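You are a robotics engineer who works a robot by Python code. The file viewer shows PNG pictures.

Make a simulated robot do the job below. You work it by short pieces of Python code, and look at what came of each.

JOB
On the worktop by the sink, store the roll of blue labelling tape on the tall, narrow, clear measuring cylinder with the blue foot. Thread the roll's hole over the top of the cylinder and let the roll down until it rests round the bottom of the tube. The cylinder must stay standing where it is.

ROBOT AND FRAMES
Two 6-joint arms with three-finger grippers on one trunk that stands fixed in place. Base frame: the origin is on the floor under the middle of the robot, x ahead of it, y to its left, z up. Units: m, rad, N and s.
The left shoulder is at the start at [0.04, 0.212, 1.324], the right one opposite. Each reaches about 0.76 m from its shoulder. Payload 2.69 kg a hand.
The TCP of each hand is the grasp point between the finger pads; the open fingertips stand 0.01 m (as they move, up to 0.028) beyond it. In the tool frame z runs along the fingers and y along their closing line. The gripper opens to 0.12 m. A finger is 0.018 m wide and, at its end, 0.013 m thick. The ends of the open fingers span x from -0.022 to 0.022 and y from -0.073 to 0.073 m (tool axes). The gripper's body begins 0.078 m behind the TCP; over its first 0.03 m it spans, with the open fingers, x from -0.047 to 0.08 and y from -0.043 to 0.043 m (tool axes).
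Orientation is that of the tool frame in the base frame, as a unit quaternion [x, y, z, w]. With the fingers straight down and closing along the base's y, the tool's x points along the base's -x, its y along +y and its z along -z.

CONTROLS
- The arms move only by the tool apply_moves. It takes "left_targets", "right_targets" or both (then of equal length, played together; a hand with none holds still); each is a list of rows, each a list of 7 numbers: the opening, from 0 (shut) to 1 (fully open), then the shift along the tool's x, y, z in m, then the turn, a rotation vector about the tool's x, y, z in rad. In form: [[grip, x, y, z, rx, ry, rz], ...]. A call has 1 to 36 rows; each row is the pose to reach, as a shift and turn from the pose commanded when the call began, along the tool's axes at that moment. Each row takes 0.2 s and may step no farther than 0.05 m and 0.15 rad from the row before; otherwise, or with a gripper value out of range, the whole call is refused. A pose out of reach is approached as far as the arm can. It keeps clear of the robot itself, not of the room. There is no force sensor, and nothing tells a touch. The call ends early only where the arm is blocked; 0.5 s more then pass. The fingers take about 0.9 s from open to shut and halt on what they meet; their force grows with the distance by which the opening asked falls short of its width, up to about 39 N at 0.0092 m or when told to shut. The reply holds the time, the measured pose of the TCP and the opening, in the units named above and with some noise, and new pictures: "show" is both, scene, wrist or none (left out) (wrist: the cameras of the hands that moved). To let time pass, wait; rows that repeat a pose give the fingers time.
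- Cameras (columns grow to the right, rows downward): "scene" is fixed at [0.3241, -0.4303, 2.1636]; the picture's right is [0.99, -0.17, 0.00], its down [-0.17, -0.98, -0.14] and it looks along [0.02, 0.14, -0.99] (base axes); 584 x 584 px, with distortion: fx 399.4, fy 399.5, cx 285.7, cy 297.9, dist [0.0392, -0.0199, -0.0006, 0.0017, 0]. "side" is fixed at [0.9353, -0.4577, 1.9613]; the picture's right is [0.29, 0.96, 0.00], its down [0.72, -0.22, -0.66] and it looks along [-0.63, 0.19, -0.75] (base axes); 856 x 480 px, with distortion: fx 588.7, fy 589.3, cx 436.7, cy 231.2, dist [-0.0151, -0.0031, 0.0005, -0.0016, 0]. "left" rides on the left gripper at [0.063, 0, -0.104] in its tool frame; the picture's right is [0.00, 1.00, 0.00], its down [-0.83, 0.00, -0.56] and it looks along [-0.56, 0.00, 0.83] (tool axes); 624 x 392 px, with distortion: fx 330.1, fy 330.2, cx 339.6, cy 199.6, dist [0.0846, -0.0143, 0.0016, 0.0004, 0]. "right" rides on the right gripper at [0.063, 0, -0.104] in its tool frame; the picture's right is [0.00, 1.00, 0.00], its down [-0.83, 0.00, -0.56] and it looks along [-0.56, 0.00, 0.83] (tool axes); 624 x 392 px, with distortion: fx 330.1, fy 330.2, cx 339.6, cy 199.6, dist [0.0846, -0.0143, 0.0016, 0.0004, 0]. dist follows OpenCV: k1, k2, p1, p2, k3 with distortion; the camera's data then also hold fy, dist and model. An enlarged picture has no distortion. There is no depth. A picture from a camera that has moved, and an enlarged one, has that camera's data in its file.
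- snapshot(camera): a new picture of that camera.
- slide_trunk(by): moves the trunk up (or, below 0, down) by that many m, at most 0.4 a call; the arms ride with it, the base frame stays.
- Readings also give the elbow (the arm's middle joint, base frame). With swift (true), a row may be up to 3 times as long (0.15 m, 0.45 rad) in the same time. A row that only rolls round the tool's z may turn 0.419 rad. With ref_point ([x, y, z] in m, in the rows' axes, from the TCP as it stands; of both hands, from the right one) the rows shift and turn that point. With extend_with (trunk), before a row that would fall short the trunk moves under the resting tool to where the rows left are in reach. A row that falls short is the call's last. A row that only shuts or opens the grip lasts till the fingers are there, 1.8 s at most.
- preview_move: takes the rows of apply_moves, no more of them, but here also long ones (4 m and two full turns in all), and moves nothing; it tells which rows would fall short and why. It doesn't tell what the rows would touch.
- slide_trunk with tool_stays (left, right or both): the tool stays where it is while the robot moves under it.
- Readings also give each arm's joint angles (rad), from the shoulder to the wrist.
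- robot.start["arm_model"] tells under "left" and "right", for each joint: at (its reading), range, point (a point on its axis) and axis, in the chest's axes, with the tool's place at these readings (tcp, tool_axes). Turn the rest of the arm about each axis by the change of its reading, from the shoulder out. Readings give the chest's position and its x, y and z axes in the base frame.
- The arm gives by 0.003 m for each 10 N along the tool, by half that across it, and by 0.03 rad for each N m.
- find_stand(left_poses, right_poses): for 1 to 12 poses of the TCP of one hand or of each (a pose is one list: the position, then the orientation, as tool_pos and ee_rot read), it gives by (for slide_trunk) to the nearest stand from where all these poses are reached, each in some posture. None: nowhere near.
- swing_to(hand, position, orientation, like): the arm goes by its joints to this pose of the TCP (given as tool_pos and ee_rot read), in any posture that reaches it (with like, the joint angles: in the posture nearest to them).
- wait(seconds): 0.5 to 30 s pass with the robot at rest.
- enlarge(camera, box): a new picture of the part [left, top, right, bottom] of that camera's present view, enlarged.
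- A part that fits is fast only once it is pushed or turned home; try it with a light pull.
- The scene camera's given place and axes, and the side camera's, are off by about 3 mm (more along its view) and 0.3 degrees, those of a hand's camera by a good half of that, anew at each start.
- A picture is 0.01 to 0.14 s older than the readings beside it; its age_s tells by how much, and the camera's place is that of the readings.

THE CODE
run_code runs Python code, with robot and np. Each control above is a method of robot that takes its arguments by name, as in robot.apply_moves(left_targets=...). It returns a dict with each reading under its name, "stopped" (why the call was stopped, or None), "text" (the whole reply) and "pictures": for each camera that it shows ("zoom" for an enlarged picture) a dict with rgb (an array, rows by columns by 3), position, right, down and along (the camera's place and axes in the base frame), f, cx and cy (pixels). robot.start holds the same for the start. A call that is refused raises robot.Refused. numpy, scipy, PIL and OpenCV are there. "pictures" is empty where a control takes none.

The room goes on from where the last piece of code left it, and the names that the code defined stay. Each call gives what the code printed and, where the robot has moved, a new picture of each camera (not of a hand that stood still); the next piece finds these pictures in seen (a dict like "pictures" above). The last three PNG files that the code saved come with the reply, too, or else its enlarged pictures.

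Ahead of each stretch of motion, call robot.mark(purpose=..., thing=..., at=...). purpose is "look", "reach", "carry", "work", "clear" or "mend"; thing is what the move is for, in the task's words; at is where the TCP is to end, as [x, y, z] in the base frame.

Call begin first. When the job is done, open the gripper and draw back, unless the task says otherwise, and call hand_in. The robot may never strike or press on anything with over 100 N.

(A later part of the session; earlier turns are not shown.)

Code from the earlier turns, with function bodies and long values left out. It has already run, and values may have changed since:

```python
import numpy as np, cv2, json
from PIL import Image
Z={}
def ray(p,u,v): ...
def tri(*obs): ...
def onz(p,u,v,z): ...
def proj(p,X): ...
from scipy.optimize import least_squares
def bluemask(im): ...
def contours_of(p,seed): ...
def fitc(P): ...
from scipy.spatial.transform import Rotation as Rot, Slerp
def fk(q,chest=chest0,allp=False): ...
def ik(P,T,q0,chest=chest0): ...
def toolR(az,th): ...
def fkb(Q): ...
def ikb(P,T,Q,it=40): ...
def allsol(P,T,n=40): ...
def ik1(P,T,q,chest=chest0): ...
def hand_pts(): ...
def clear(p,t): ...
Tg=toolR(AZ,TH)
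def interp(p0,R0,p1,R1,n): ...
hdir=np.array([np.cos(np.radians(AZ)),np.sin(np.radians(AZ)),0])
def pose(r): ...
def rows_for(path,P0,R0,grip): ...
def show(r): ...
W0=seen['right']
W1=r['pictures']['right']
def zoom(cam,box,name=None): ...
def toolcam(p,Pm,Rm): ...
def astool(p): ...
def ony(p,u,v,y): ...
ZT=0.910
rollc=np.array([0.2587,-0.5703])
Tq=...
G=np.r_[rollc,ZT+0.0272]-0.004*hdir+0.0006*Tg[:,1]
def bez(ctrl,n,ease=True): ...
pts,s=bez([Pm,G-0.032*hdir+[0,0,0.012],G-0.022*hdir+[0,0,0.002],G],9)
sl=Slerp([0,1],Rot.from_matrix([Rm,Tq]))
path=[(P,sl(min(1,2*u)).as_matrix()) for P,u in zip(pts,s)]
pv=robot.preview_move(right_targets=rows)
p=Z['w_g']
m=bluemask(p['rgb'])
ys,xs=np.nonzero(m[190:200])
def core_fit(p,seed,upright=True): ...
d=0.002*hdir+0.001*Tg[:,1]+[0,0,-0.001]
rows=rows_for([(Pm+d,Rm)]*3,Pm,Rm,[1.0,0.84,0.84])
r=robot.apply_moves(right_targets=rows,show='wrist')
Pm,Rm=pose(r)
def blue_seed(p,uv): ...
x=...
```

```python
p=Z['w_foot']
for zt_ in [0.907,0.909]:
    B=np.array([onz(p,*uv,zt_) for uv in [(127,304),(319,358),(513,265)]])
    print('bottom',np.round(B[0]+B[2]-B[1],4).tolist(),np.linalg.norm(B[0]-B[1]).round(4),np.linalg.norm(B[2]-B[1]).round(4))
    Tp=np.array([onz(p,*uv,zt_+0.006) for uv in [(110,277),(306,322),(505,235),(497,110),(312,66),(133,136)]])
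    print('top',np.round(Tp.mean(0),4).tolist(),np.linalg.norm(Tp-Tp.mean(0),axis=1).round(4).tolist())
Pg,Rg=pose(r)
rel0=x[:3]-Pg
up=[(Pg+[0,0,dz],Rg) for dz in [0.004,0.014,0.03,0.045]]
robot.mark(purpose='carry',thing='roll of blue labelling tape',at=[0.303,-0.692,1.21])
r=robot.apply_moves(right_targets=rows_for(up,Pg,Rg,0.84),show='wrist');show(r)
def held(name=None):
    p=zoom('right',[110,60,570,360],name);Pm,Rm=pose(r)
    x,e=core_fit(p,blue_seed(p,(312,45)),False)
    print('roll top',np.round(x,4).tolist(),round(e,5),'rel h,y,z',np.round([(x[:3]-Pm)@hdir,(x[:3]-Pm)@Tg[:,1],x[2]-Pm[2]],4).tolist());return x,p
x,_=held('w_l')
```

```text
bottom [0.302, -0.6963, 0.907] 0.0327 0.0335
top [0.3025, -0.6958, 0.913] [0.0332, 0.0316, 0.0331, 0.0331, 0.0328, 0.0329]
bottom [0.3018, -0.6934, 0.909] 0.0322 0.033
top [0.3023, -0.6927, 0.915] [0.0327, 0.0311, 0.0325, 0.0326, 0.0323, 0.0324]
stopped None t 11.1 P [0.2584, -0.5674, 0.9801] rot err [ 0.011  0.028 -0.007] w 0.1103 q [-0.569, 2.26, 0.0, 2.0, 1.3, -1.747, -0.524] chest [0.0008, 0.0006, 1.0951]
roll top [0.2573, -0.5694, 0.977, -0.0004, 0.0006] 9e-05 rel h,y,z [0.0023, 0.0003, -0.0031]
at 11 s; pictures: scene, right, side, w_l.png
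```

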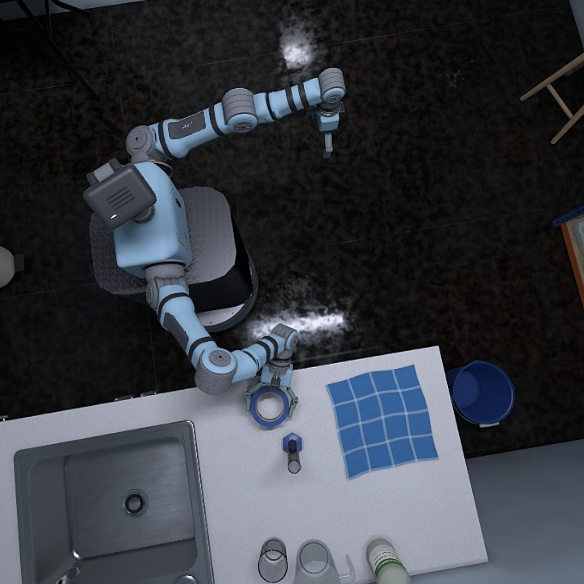

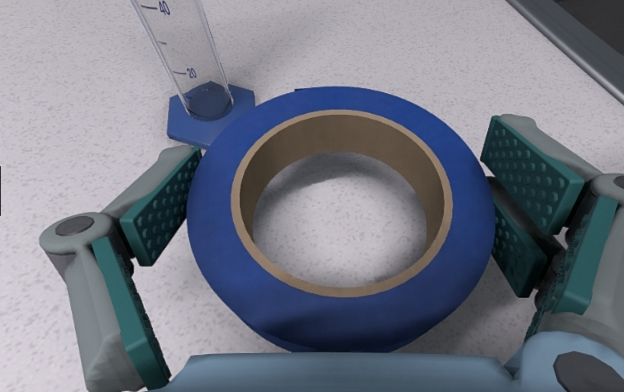

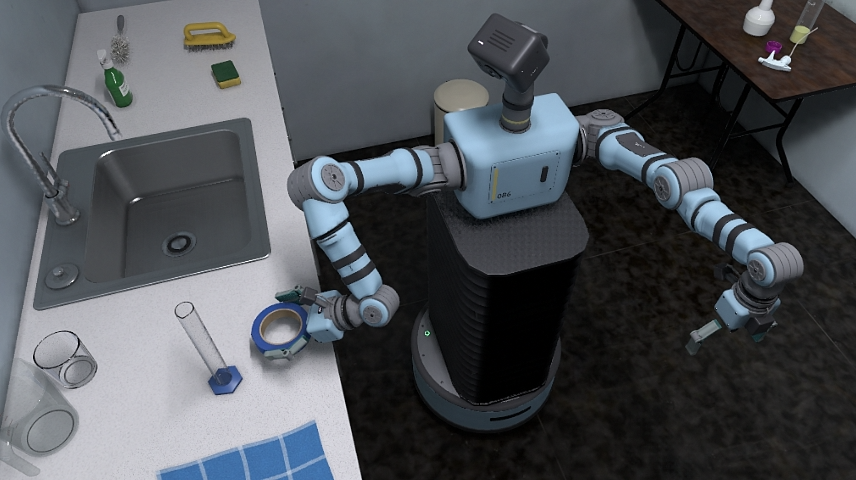

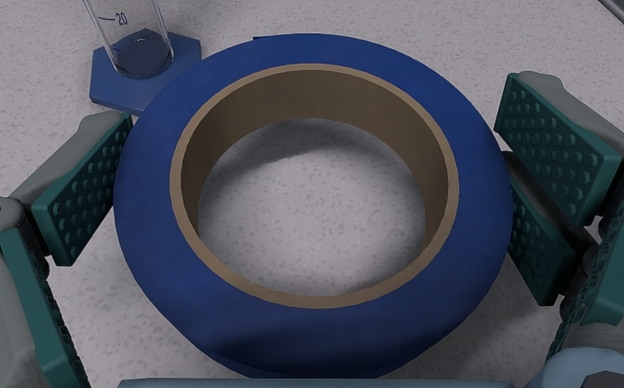

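```python
Pm,Rm=pose(r)
cyl=np.array([0.302,-0.695]);relxy=0.0022*hdir+0.001*Tg[:,1]
top=np.r_[cyl-relxy[:2],1.208]
def resample(dense,n):
    L=np.r_[0,np.cumsum(np.linalg.norm(np.diff(dense,axis=0),axis=1))]
    u=np.linspace(0,1,n+1)[1:];u=0.25*u+0.75*(3*u**2-2*u**3)
    return np.stack([np.interp(u*L[-1],L,dense[:,k]) for k in range(3)],1)
dxy=top-Pm;dxy[2]=0;dxy/=np.linalg.norm(dxy)
A=np.r_[Pm[:2],1.13];C=np.r_[Pm[:2],1.213]+0.004*dxy;B=np.r_[Pm[:2],1.213]+0.055*dxy
dense=np.vstack([np.linspace(Pm,A,30),bez([A,C,B],30,False)[0],np.linspace(B,top,20)[1:]])
pts=resample(dense,17)
for P in pts: print(P,'gap to tube',round(np.hypot(*(P[:2]-cyl))-0.0563-0.018,3),'roll bottom over rim',round(P[2]-0.029-1.159,3))
rows=rows_for([(P,Rm) for P in pts],Pm,Rm,0.84)
pv=robot.preview_move(right_targets=rows);print(pv['text'])
if 'every row' in pv['text']:
    robot.mark(purpose='carry',thing='roll of blue labelling tape',at=top.tolist())
    r=robot.apply_moves(right_targets=rows,show='wrist');show(r)
    x,Z['w_t']=held('w_t')
    Z['s_t']=zoom('side',[120,220,300,400],'s_t')
    Z['sc_t']=zoom('scene',[240,400,350,510],'sc_t')
```

```text
[ 0.258 -0.567  0.988] gap to tube 0.061 roll bottom over rim -0.2
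[ 0.258 -0.567  1.   ] gap to tube 0.061 roll bottom over rim -0.188
[ 0.258 -0.567  1.016] gap to tube 0.061 roll bottom over rim -0.172
[ 0.258 -0.567  1.036] gap to tube 0.061 roll bottom over rim -0.152
[ 0.258 -0.567  1.058] gap to tube 0.061 roll bottom over rim -0.13
[ 0.258 -0.567  1.083] gap to tube 0.061 roll bottom over rim -0.105
[ 0.258 -0.567  1.109] gap to tube 0.061 roll bottom over rim -0.079
[ 0.259 -0.568  1.136] gap to tube 0.06 roll bottom over rim -0.052
[ 0.26  -0.571  1.164] gap to tube 0.056 roll bottom over rim -0.024
[ 0.263 -0.58   1.189] gap to tube 0.047 roll bottom over rim 0.001
[ 0.269 -0.597  1.207] gap to tube 0.029 roll bottom over rim 0.019
[ 0.277 -0.62   1.213] gap to tube 0.005 roll bottom over rim 0.025
[ 0.285 -0.641  1.212] gap to tube -0.018 roll bottom over rim 0.024
[ 0.292 -0.659  1.21 ] gap to tube -0.037 roll bottom over rim 0.022
[ 0.297 -0.675  1.209] gap to tube -0.053 roll bottom over rim 0.021
[ 0.301 -0.686  1.208] gap to tube -0.065 roll bottom over rim 0.02
[ 0.304 -0.693  1.208] gap to tube -0.072 roll bottom over rim 0.02
every row is in reach
stopped None t 14.9 P [0.3045, -0.695, 1.2086] rot err [ 0.009  0.029 -0.009] w 0.1103 q [-0.445, 2.414, 0.0, 1.005, 1.361, -1.578, -1.599] chest [0.0009, 0.0002, 1.0951]
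roll top [0.3024, -0.6963, 1.2052, 0.0003, 0.0034] 9e-05 rel h,y,z [0.0019, 0.0016, -0.0034]
at 15 s; pictures: scene, right, side, w_t.png, s_t.png, sc_t.png
```

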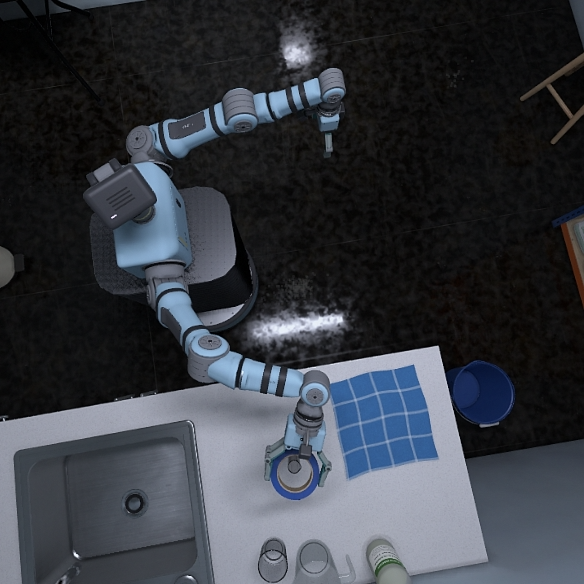

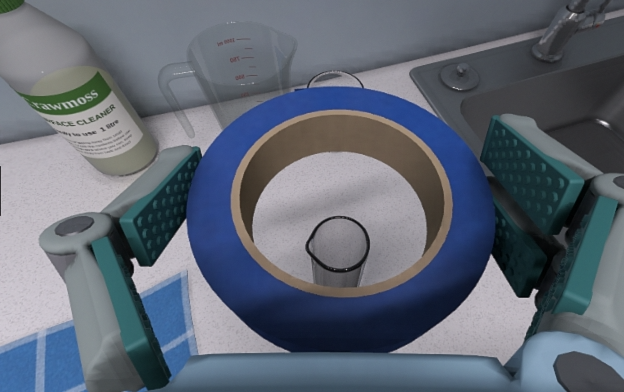

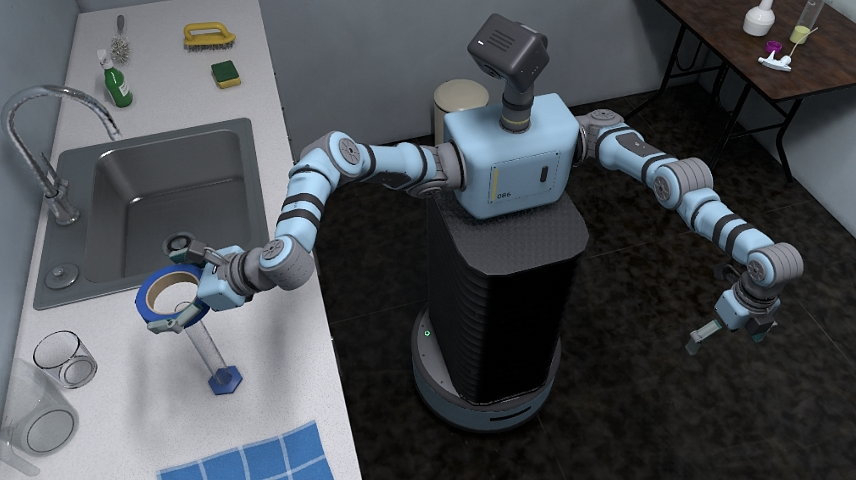

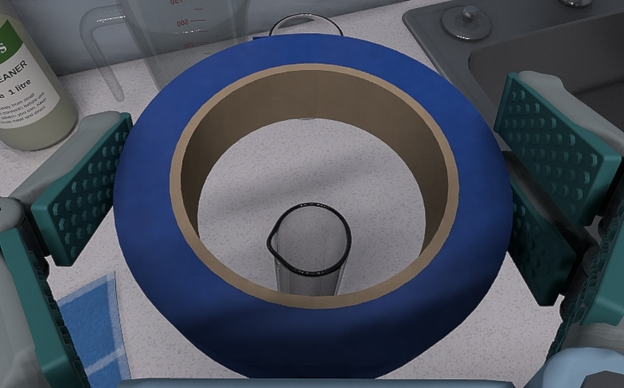

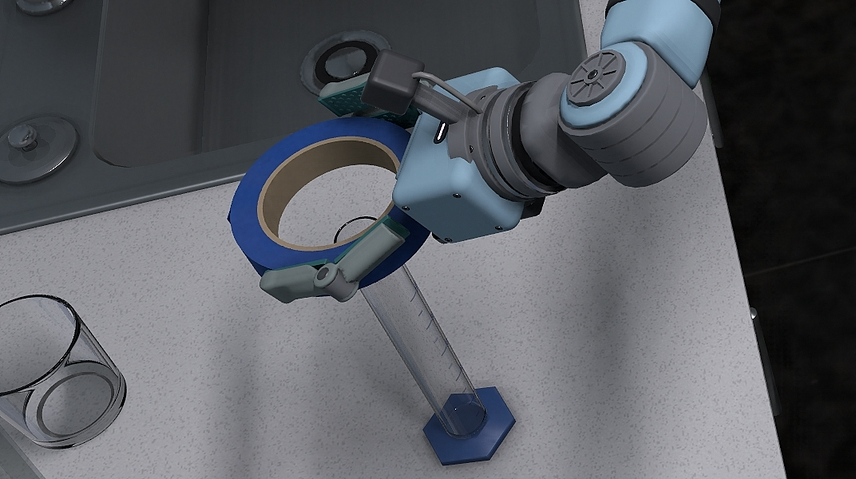

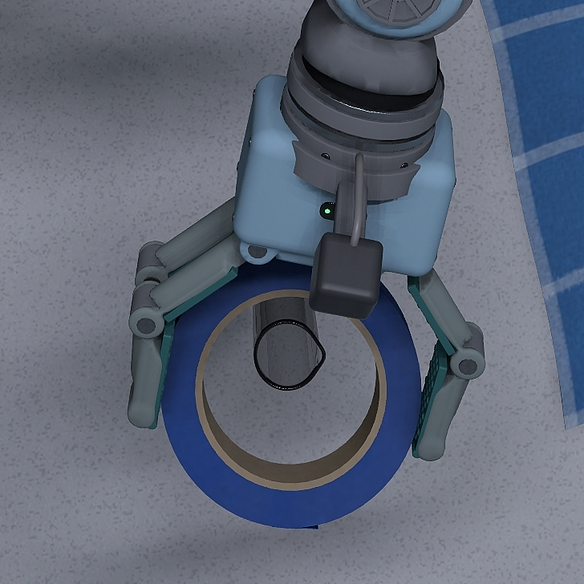

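```python
p=Z['w_t']
rim=np.array([onz(p,*uv,1.158) for uv in [(312,203),(351,238),(313,275),(285,211),(340,213),(341,264),(286,265)]])
c,e=fitc(rim);print('rim',c.tolist(),e,'roll',x[:2].round(4).tolist())
print('tri rim',tri((p,312,238),(Z['scene'],367,487),(Z['side'],196,94)))
Pm,Rm=pose(r)
off=c[:2]-x[:2];print('offset',off.round(4).tolist())
if np.linalg.norm(off)<0.006:
    low=np.r_[cyl-relxy[:2],0.958]
    pts=resample(np.linspace(Pm,low,50),18)
    rows=rows_for([(P,Rm) for P in pts],Pm,Rm,0.84)
    pv=robot.preview_move(right_targets=rows);print(pv['text'])
    if 'every row' in pv['text']:
        robot.mark(purpose='carry',thing='roll of blue labelling tape',at=low.tolist())
        r=robot.apply_moves(right_targets=rows,show='wrist');show(r)
        Z['w_b']=zoom('right',[110,60,570,360],'w_b')
        Z['s_b']=zoom('side',[160,290,320,430],'s_b')
        Z['sc_b']=zoom('scene',[240,385,350,495],'sc_b')
```

```text
rim [0.3023, -0.6943, 0.015] 0.00019 roll [0.3024, -0.6963]
tri rim (array([ 0.301, -0.693,  1.156]), [0.0019, 0.003, 0.0012])
offset [-0.0001, 0.002]
every row is in reach
stopped None t 18.9 P [0.3039, -0.6923, 0.9566] rot err [ 0.011  0.028 -0.007] w 0.1103 q [-0.845, 2.217, 0.0, 1.37, 1.23, -1.403, -0.894] chest [0.0008, 0.0003, 1.0951]
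at 19 s; pictures: scene, right, side, w_b.png, s_b.png, sc_b.png
```

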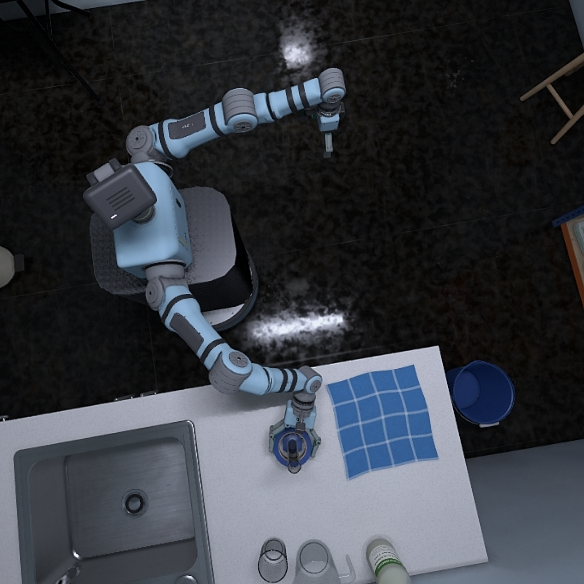

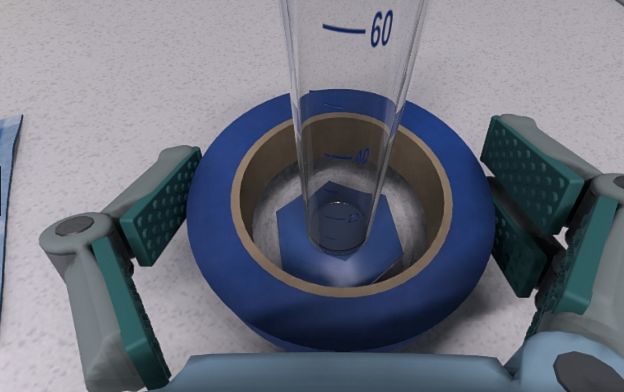

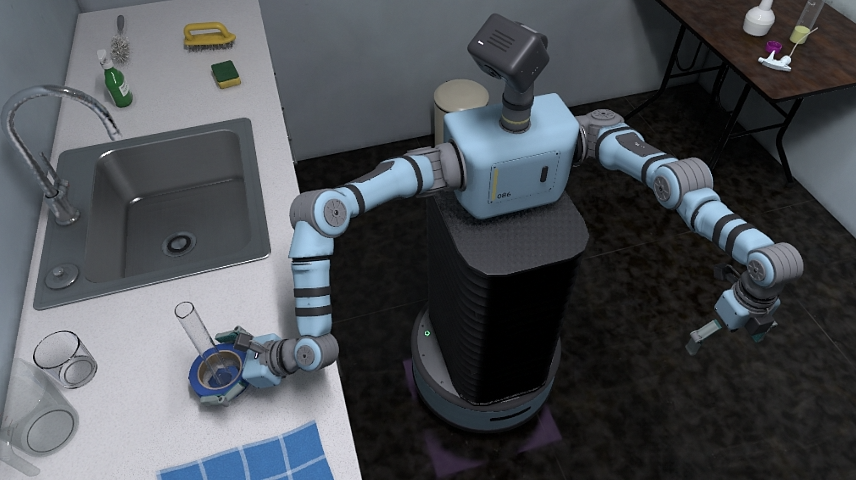

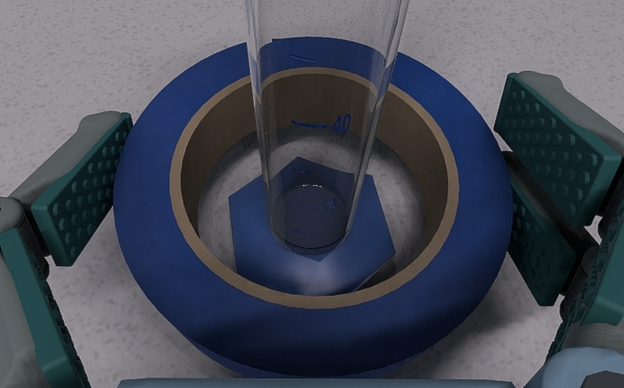

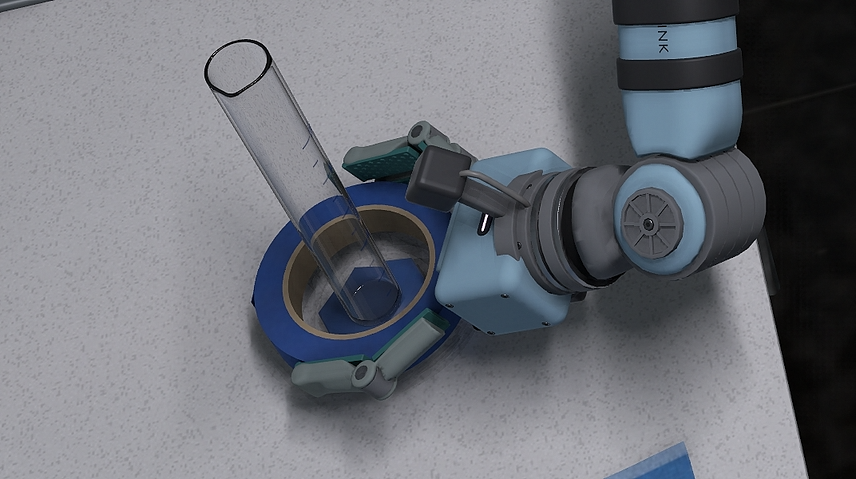

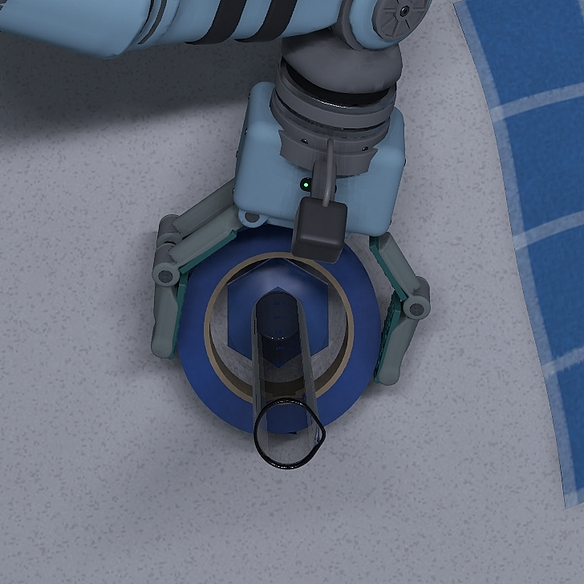

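```python
p=Z['w_b'];Pm,Rm=pose(r)
# core outline, leaving out the part seen through the glass
m=bluemask(p['rgb']);o,i=contours_of(Z['w_t'],blue_seed(Z['w_t'],(312,45)))
ov=p['rgb'].copy()
for u,v in np.vstack([o,i])[::3].astype(int): ov[v,u]=(255,255,0)
Image.fromarray(ov).resize((1248,776)).save('ov.png')
ci=i.mean(0);E=[]
g=p['rgb'].astype(float);sig=(g[...,2]-g[...,0])-(0.35*g[...,2]+2)
from scipy.ndimage import map_coordinates
for uv in i[::4]:
    if 235<uv[0]<400 and uv[1]<150: continue
    n=(uv-ci)/np.linalg.norm(uv-ci);ts=np.arange(-7,8,0.25);s_=map_coordinates(sig,[uv[1]+ts*n[1],uv[0]+ts*n[0]],order=1)
    k=np.argmax(s_>0);E.append(uv+(ts[k]+0.5)*n)
E=np.array(E);O=np.array(p['position']);D=np.array([ray(p,*uv)[1] for uv in E])
def f(x):
    n=np.array([x[3],x[4],1.]);n/=np.linalg.norm(n)
    X=O+D*(((x[:3]-O)@n)/(D@n))[:,None];return np.linalg.norm(X-x[:3],axis=1)-0.0418
xs_=least_squares(f,np.r_[Pm,0,0],loss='soft_l1',f_scale=0.0002);xb=xs_.x;print('roll',xb.round(4).tolist(),np.std(xs_.fun))
Z['w_f']=zoom('right',[250,160,430,310],'w_f')
for z in [0.912,0.914,0.916]:
    Tp=np.array([onz(p,*uv,z) for uv in [(229,197),(236,272),(393,255),(373,176)]])
    print(z,'foot',np.round(Tp.mean(0),4).tolist(),np.linalg.norm(Tp-Tp.mean(0),axis=1).round(4).tolist())
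```

```text
roll [0.3015, -0.6945, 0.954, 0.0025, 0.0017] 3.2249645554970336e-05
0.912 foot [0.3014, -0.6961, 0.912] [0.0325, 0.032, 0.0329, 0.0334]
0.914 foot [0.3018, -0.6952, 0.914] [0.0321, 0.0316, 0.0325, 0.0329]
0.916 foot [0.3022, -0.6944, 0.916] [0.0317, 0.0312, 0.032, 0.0325]
at 19 s; pictures: ov.png, w_f.png
```

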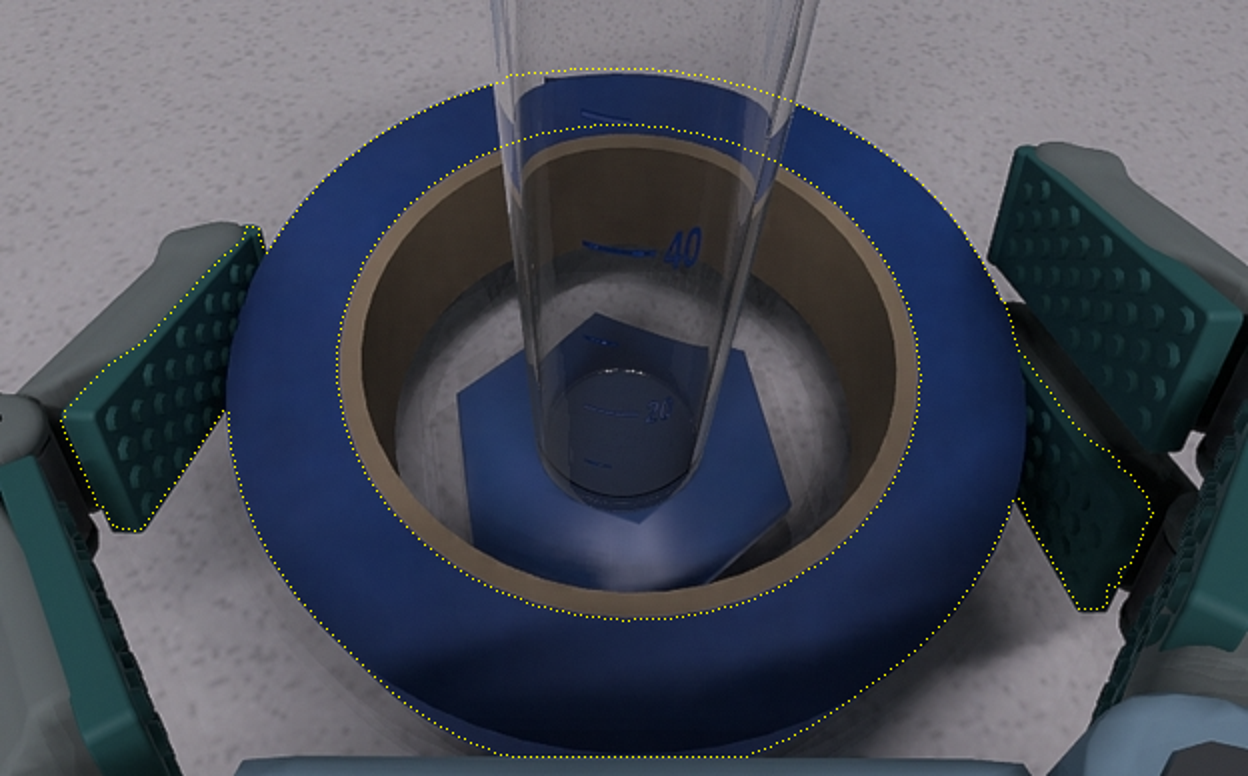

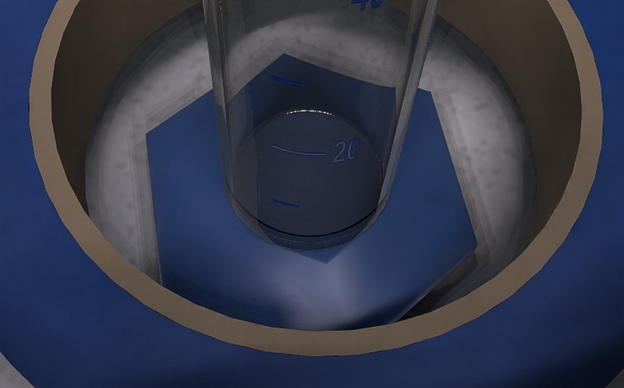

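```python
Pm,Rm=pose(r)
end=Pm+[0.0002,-0.001,-0.0212]
path=[(Pm+(end-Pm)*u,Rm) for u in [0.25,0.55,0.8,0.94,1.0]]
robot.mark(purpose='carry',thing='roll of blue labelling tape',at=end.tolist())
r=robot.apply_moves(right_targets=rows_for(path,Pm,Rm,0.84),show='wrist');show(r)
Z['w_d']=zoom('right',[110,60,570,360],'w_d')
Z['s_d']=zoom('side',[160,290,320,430],'s_d')
```

```text
stopped None t 20.2 P [0.3043, -0.6938, 0.9355] rot err [ 0.009  0.029 -0.009] w 0.1103 q [-0.927, 2.232, 0.0, 1.351, 1.248, -1.358, -0.845] chest [0.0009, 0.0003, 1.0951]
at 20 s; pictures: scene, right, side, w_d.png, s_d.png
```

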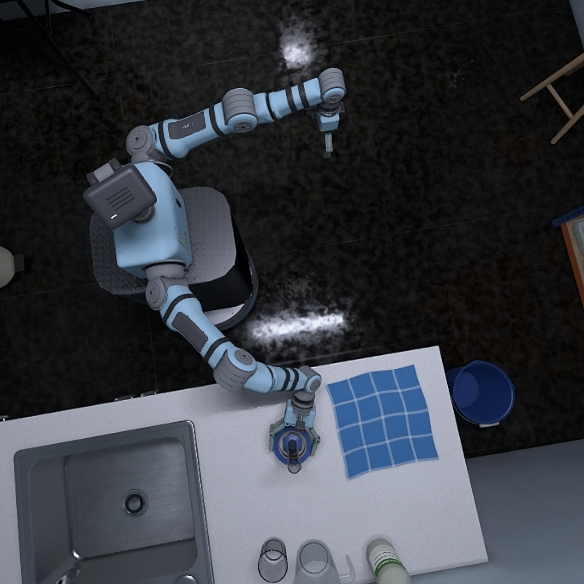

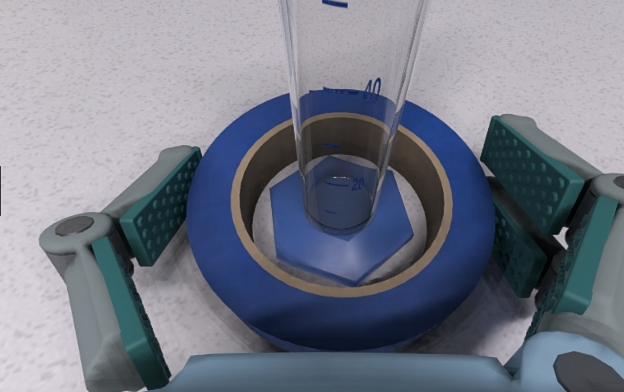

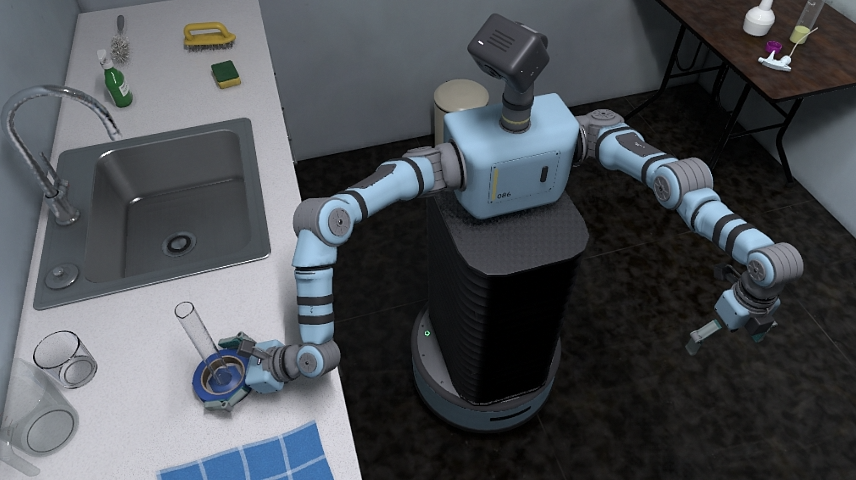

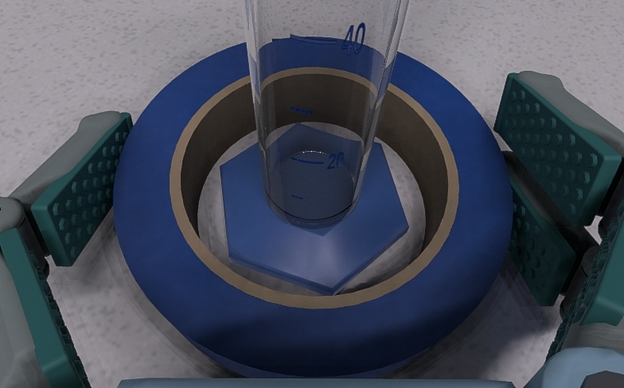

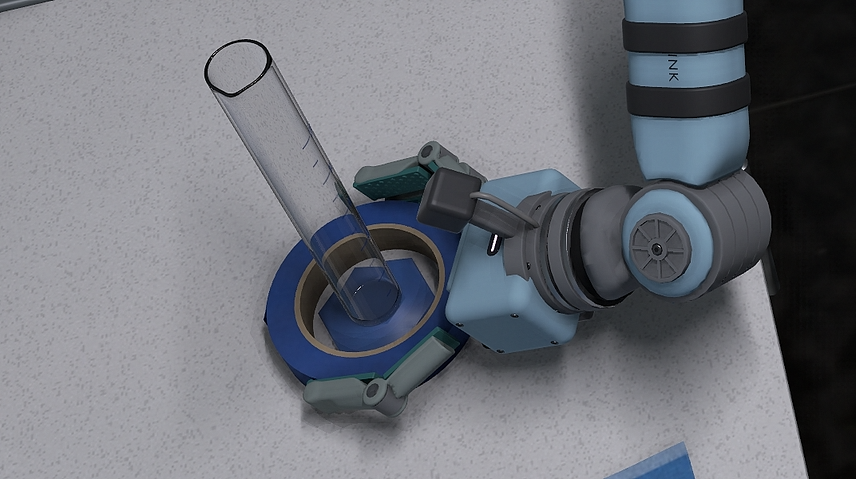

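```python
Pm,Rm=pose(r)
end=Pm-0.125*Rm[:,2]+[0,0,0.03]
pts,_=bez([Pm,Pm-0.06*Rm[:,2],end],8)
path=[(Pm,Rm)]+[(P,Rm) for P in pts]
rows=rows_for(path,Pm,Rm,1.0)
pv=robot.preview_move(right_targets=rows);print(pv['text'])
if 'every row' in pv['text']:
    robot.mark(purpose='clear',thing='roll of blue labelling tape',at=end.tolist())
    r=robot.apply_moves(right_targets=rows,show='wrist');show(r)
    Z['s_e']=zoom('side',[160,285,330,410],'s_e')
    Z['sc_e']=zoom('scene',[230,375,330,485],'sc_e')
```

```text
every row is in reach
stopped None t 22.7 P [0.3442, -0.5867, 1.019] rot err [ 0.009  0.029 -0.009] w 0.1198 q [-0.742, 2.525, 0.0, 1.548, 1.52, -1.527, -0.815] chest [0.0007, 0.0008, 1.0951]
at 23 s; pictures: scene, right, side, s_e.png, sc_e.png
```

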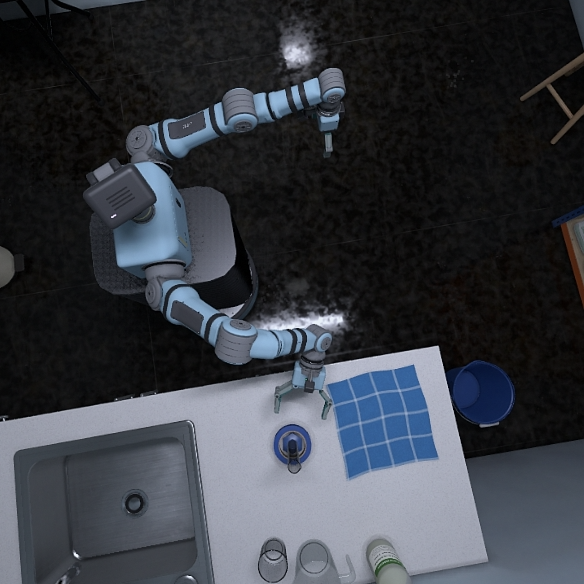

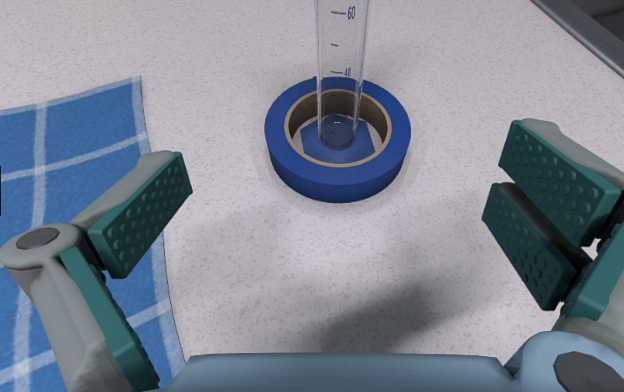

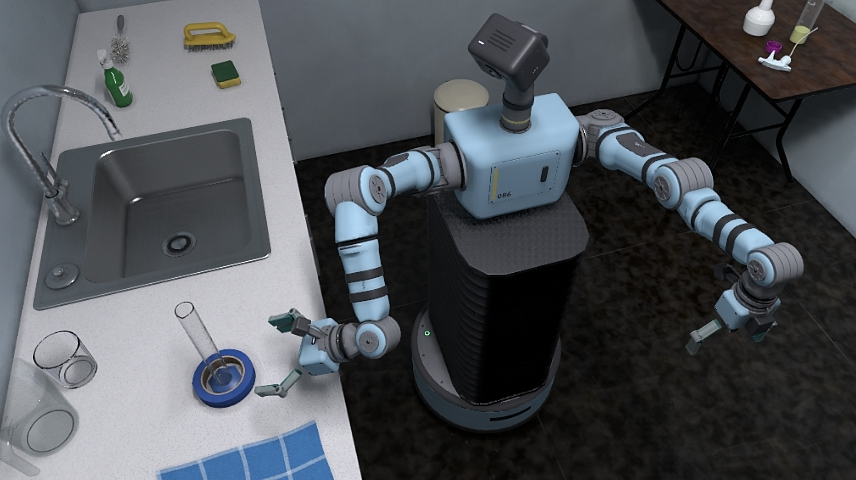

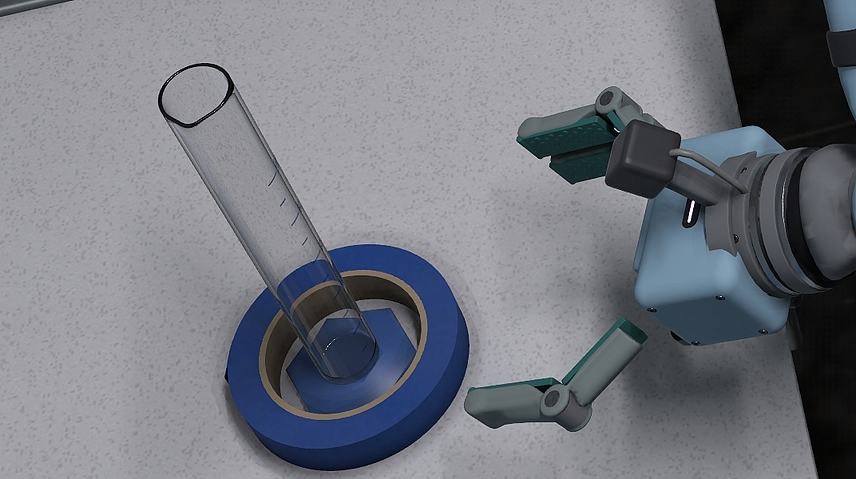

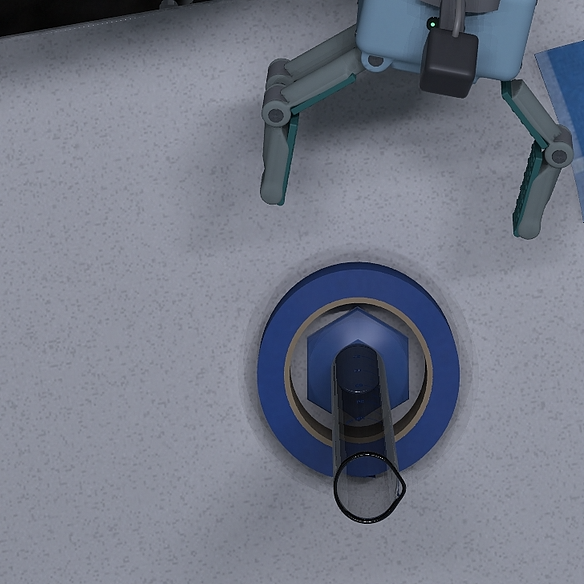

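Request:
hand_in()

```text
Handed in.
```

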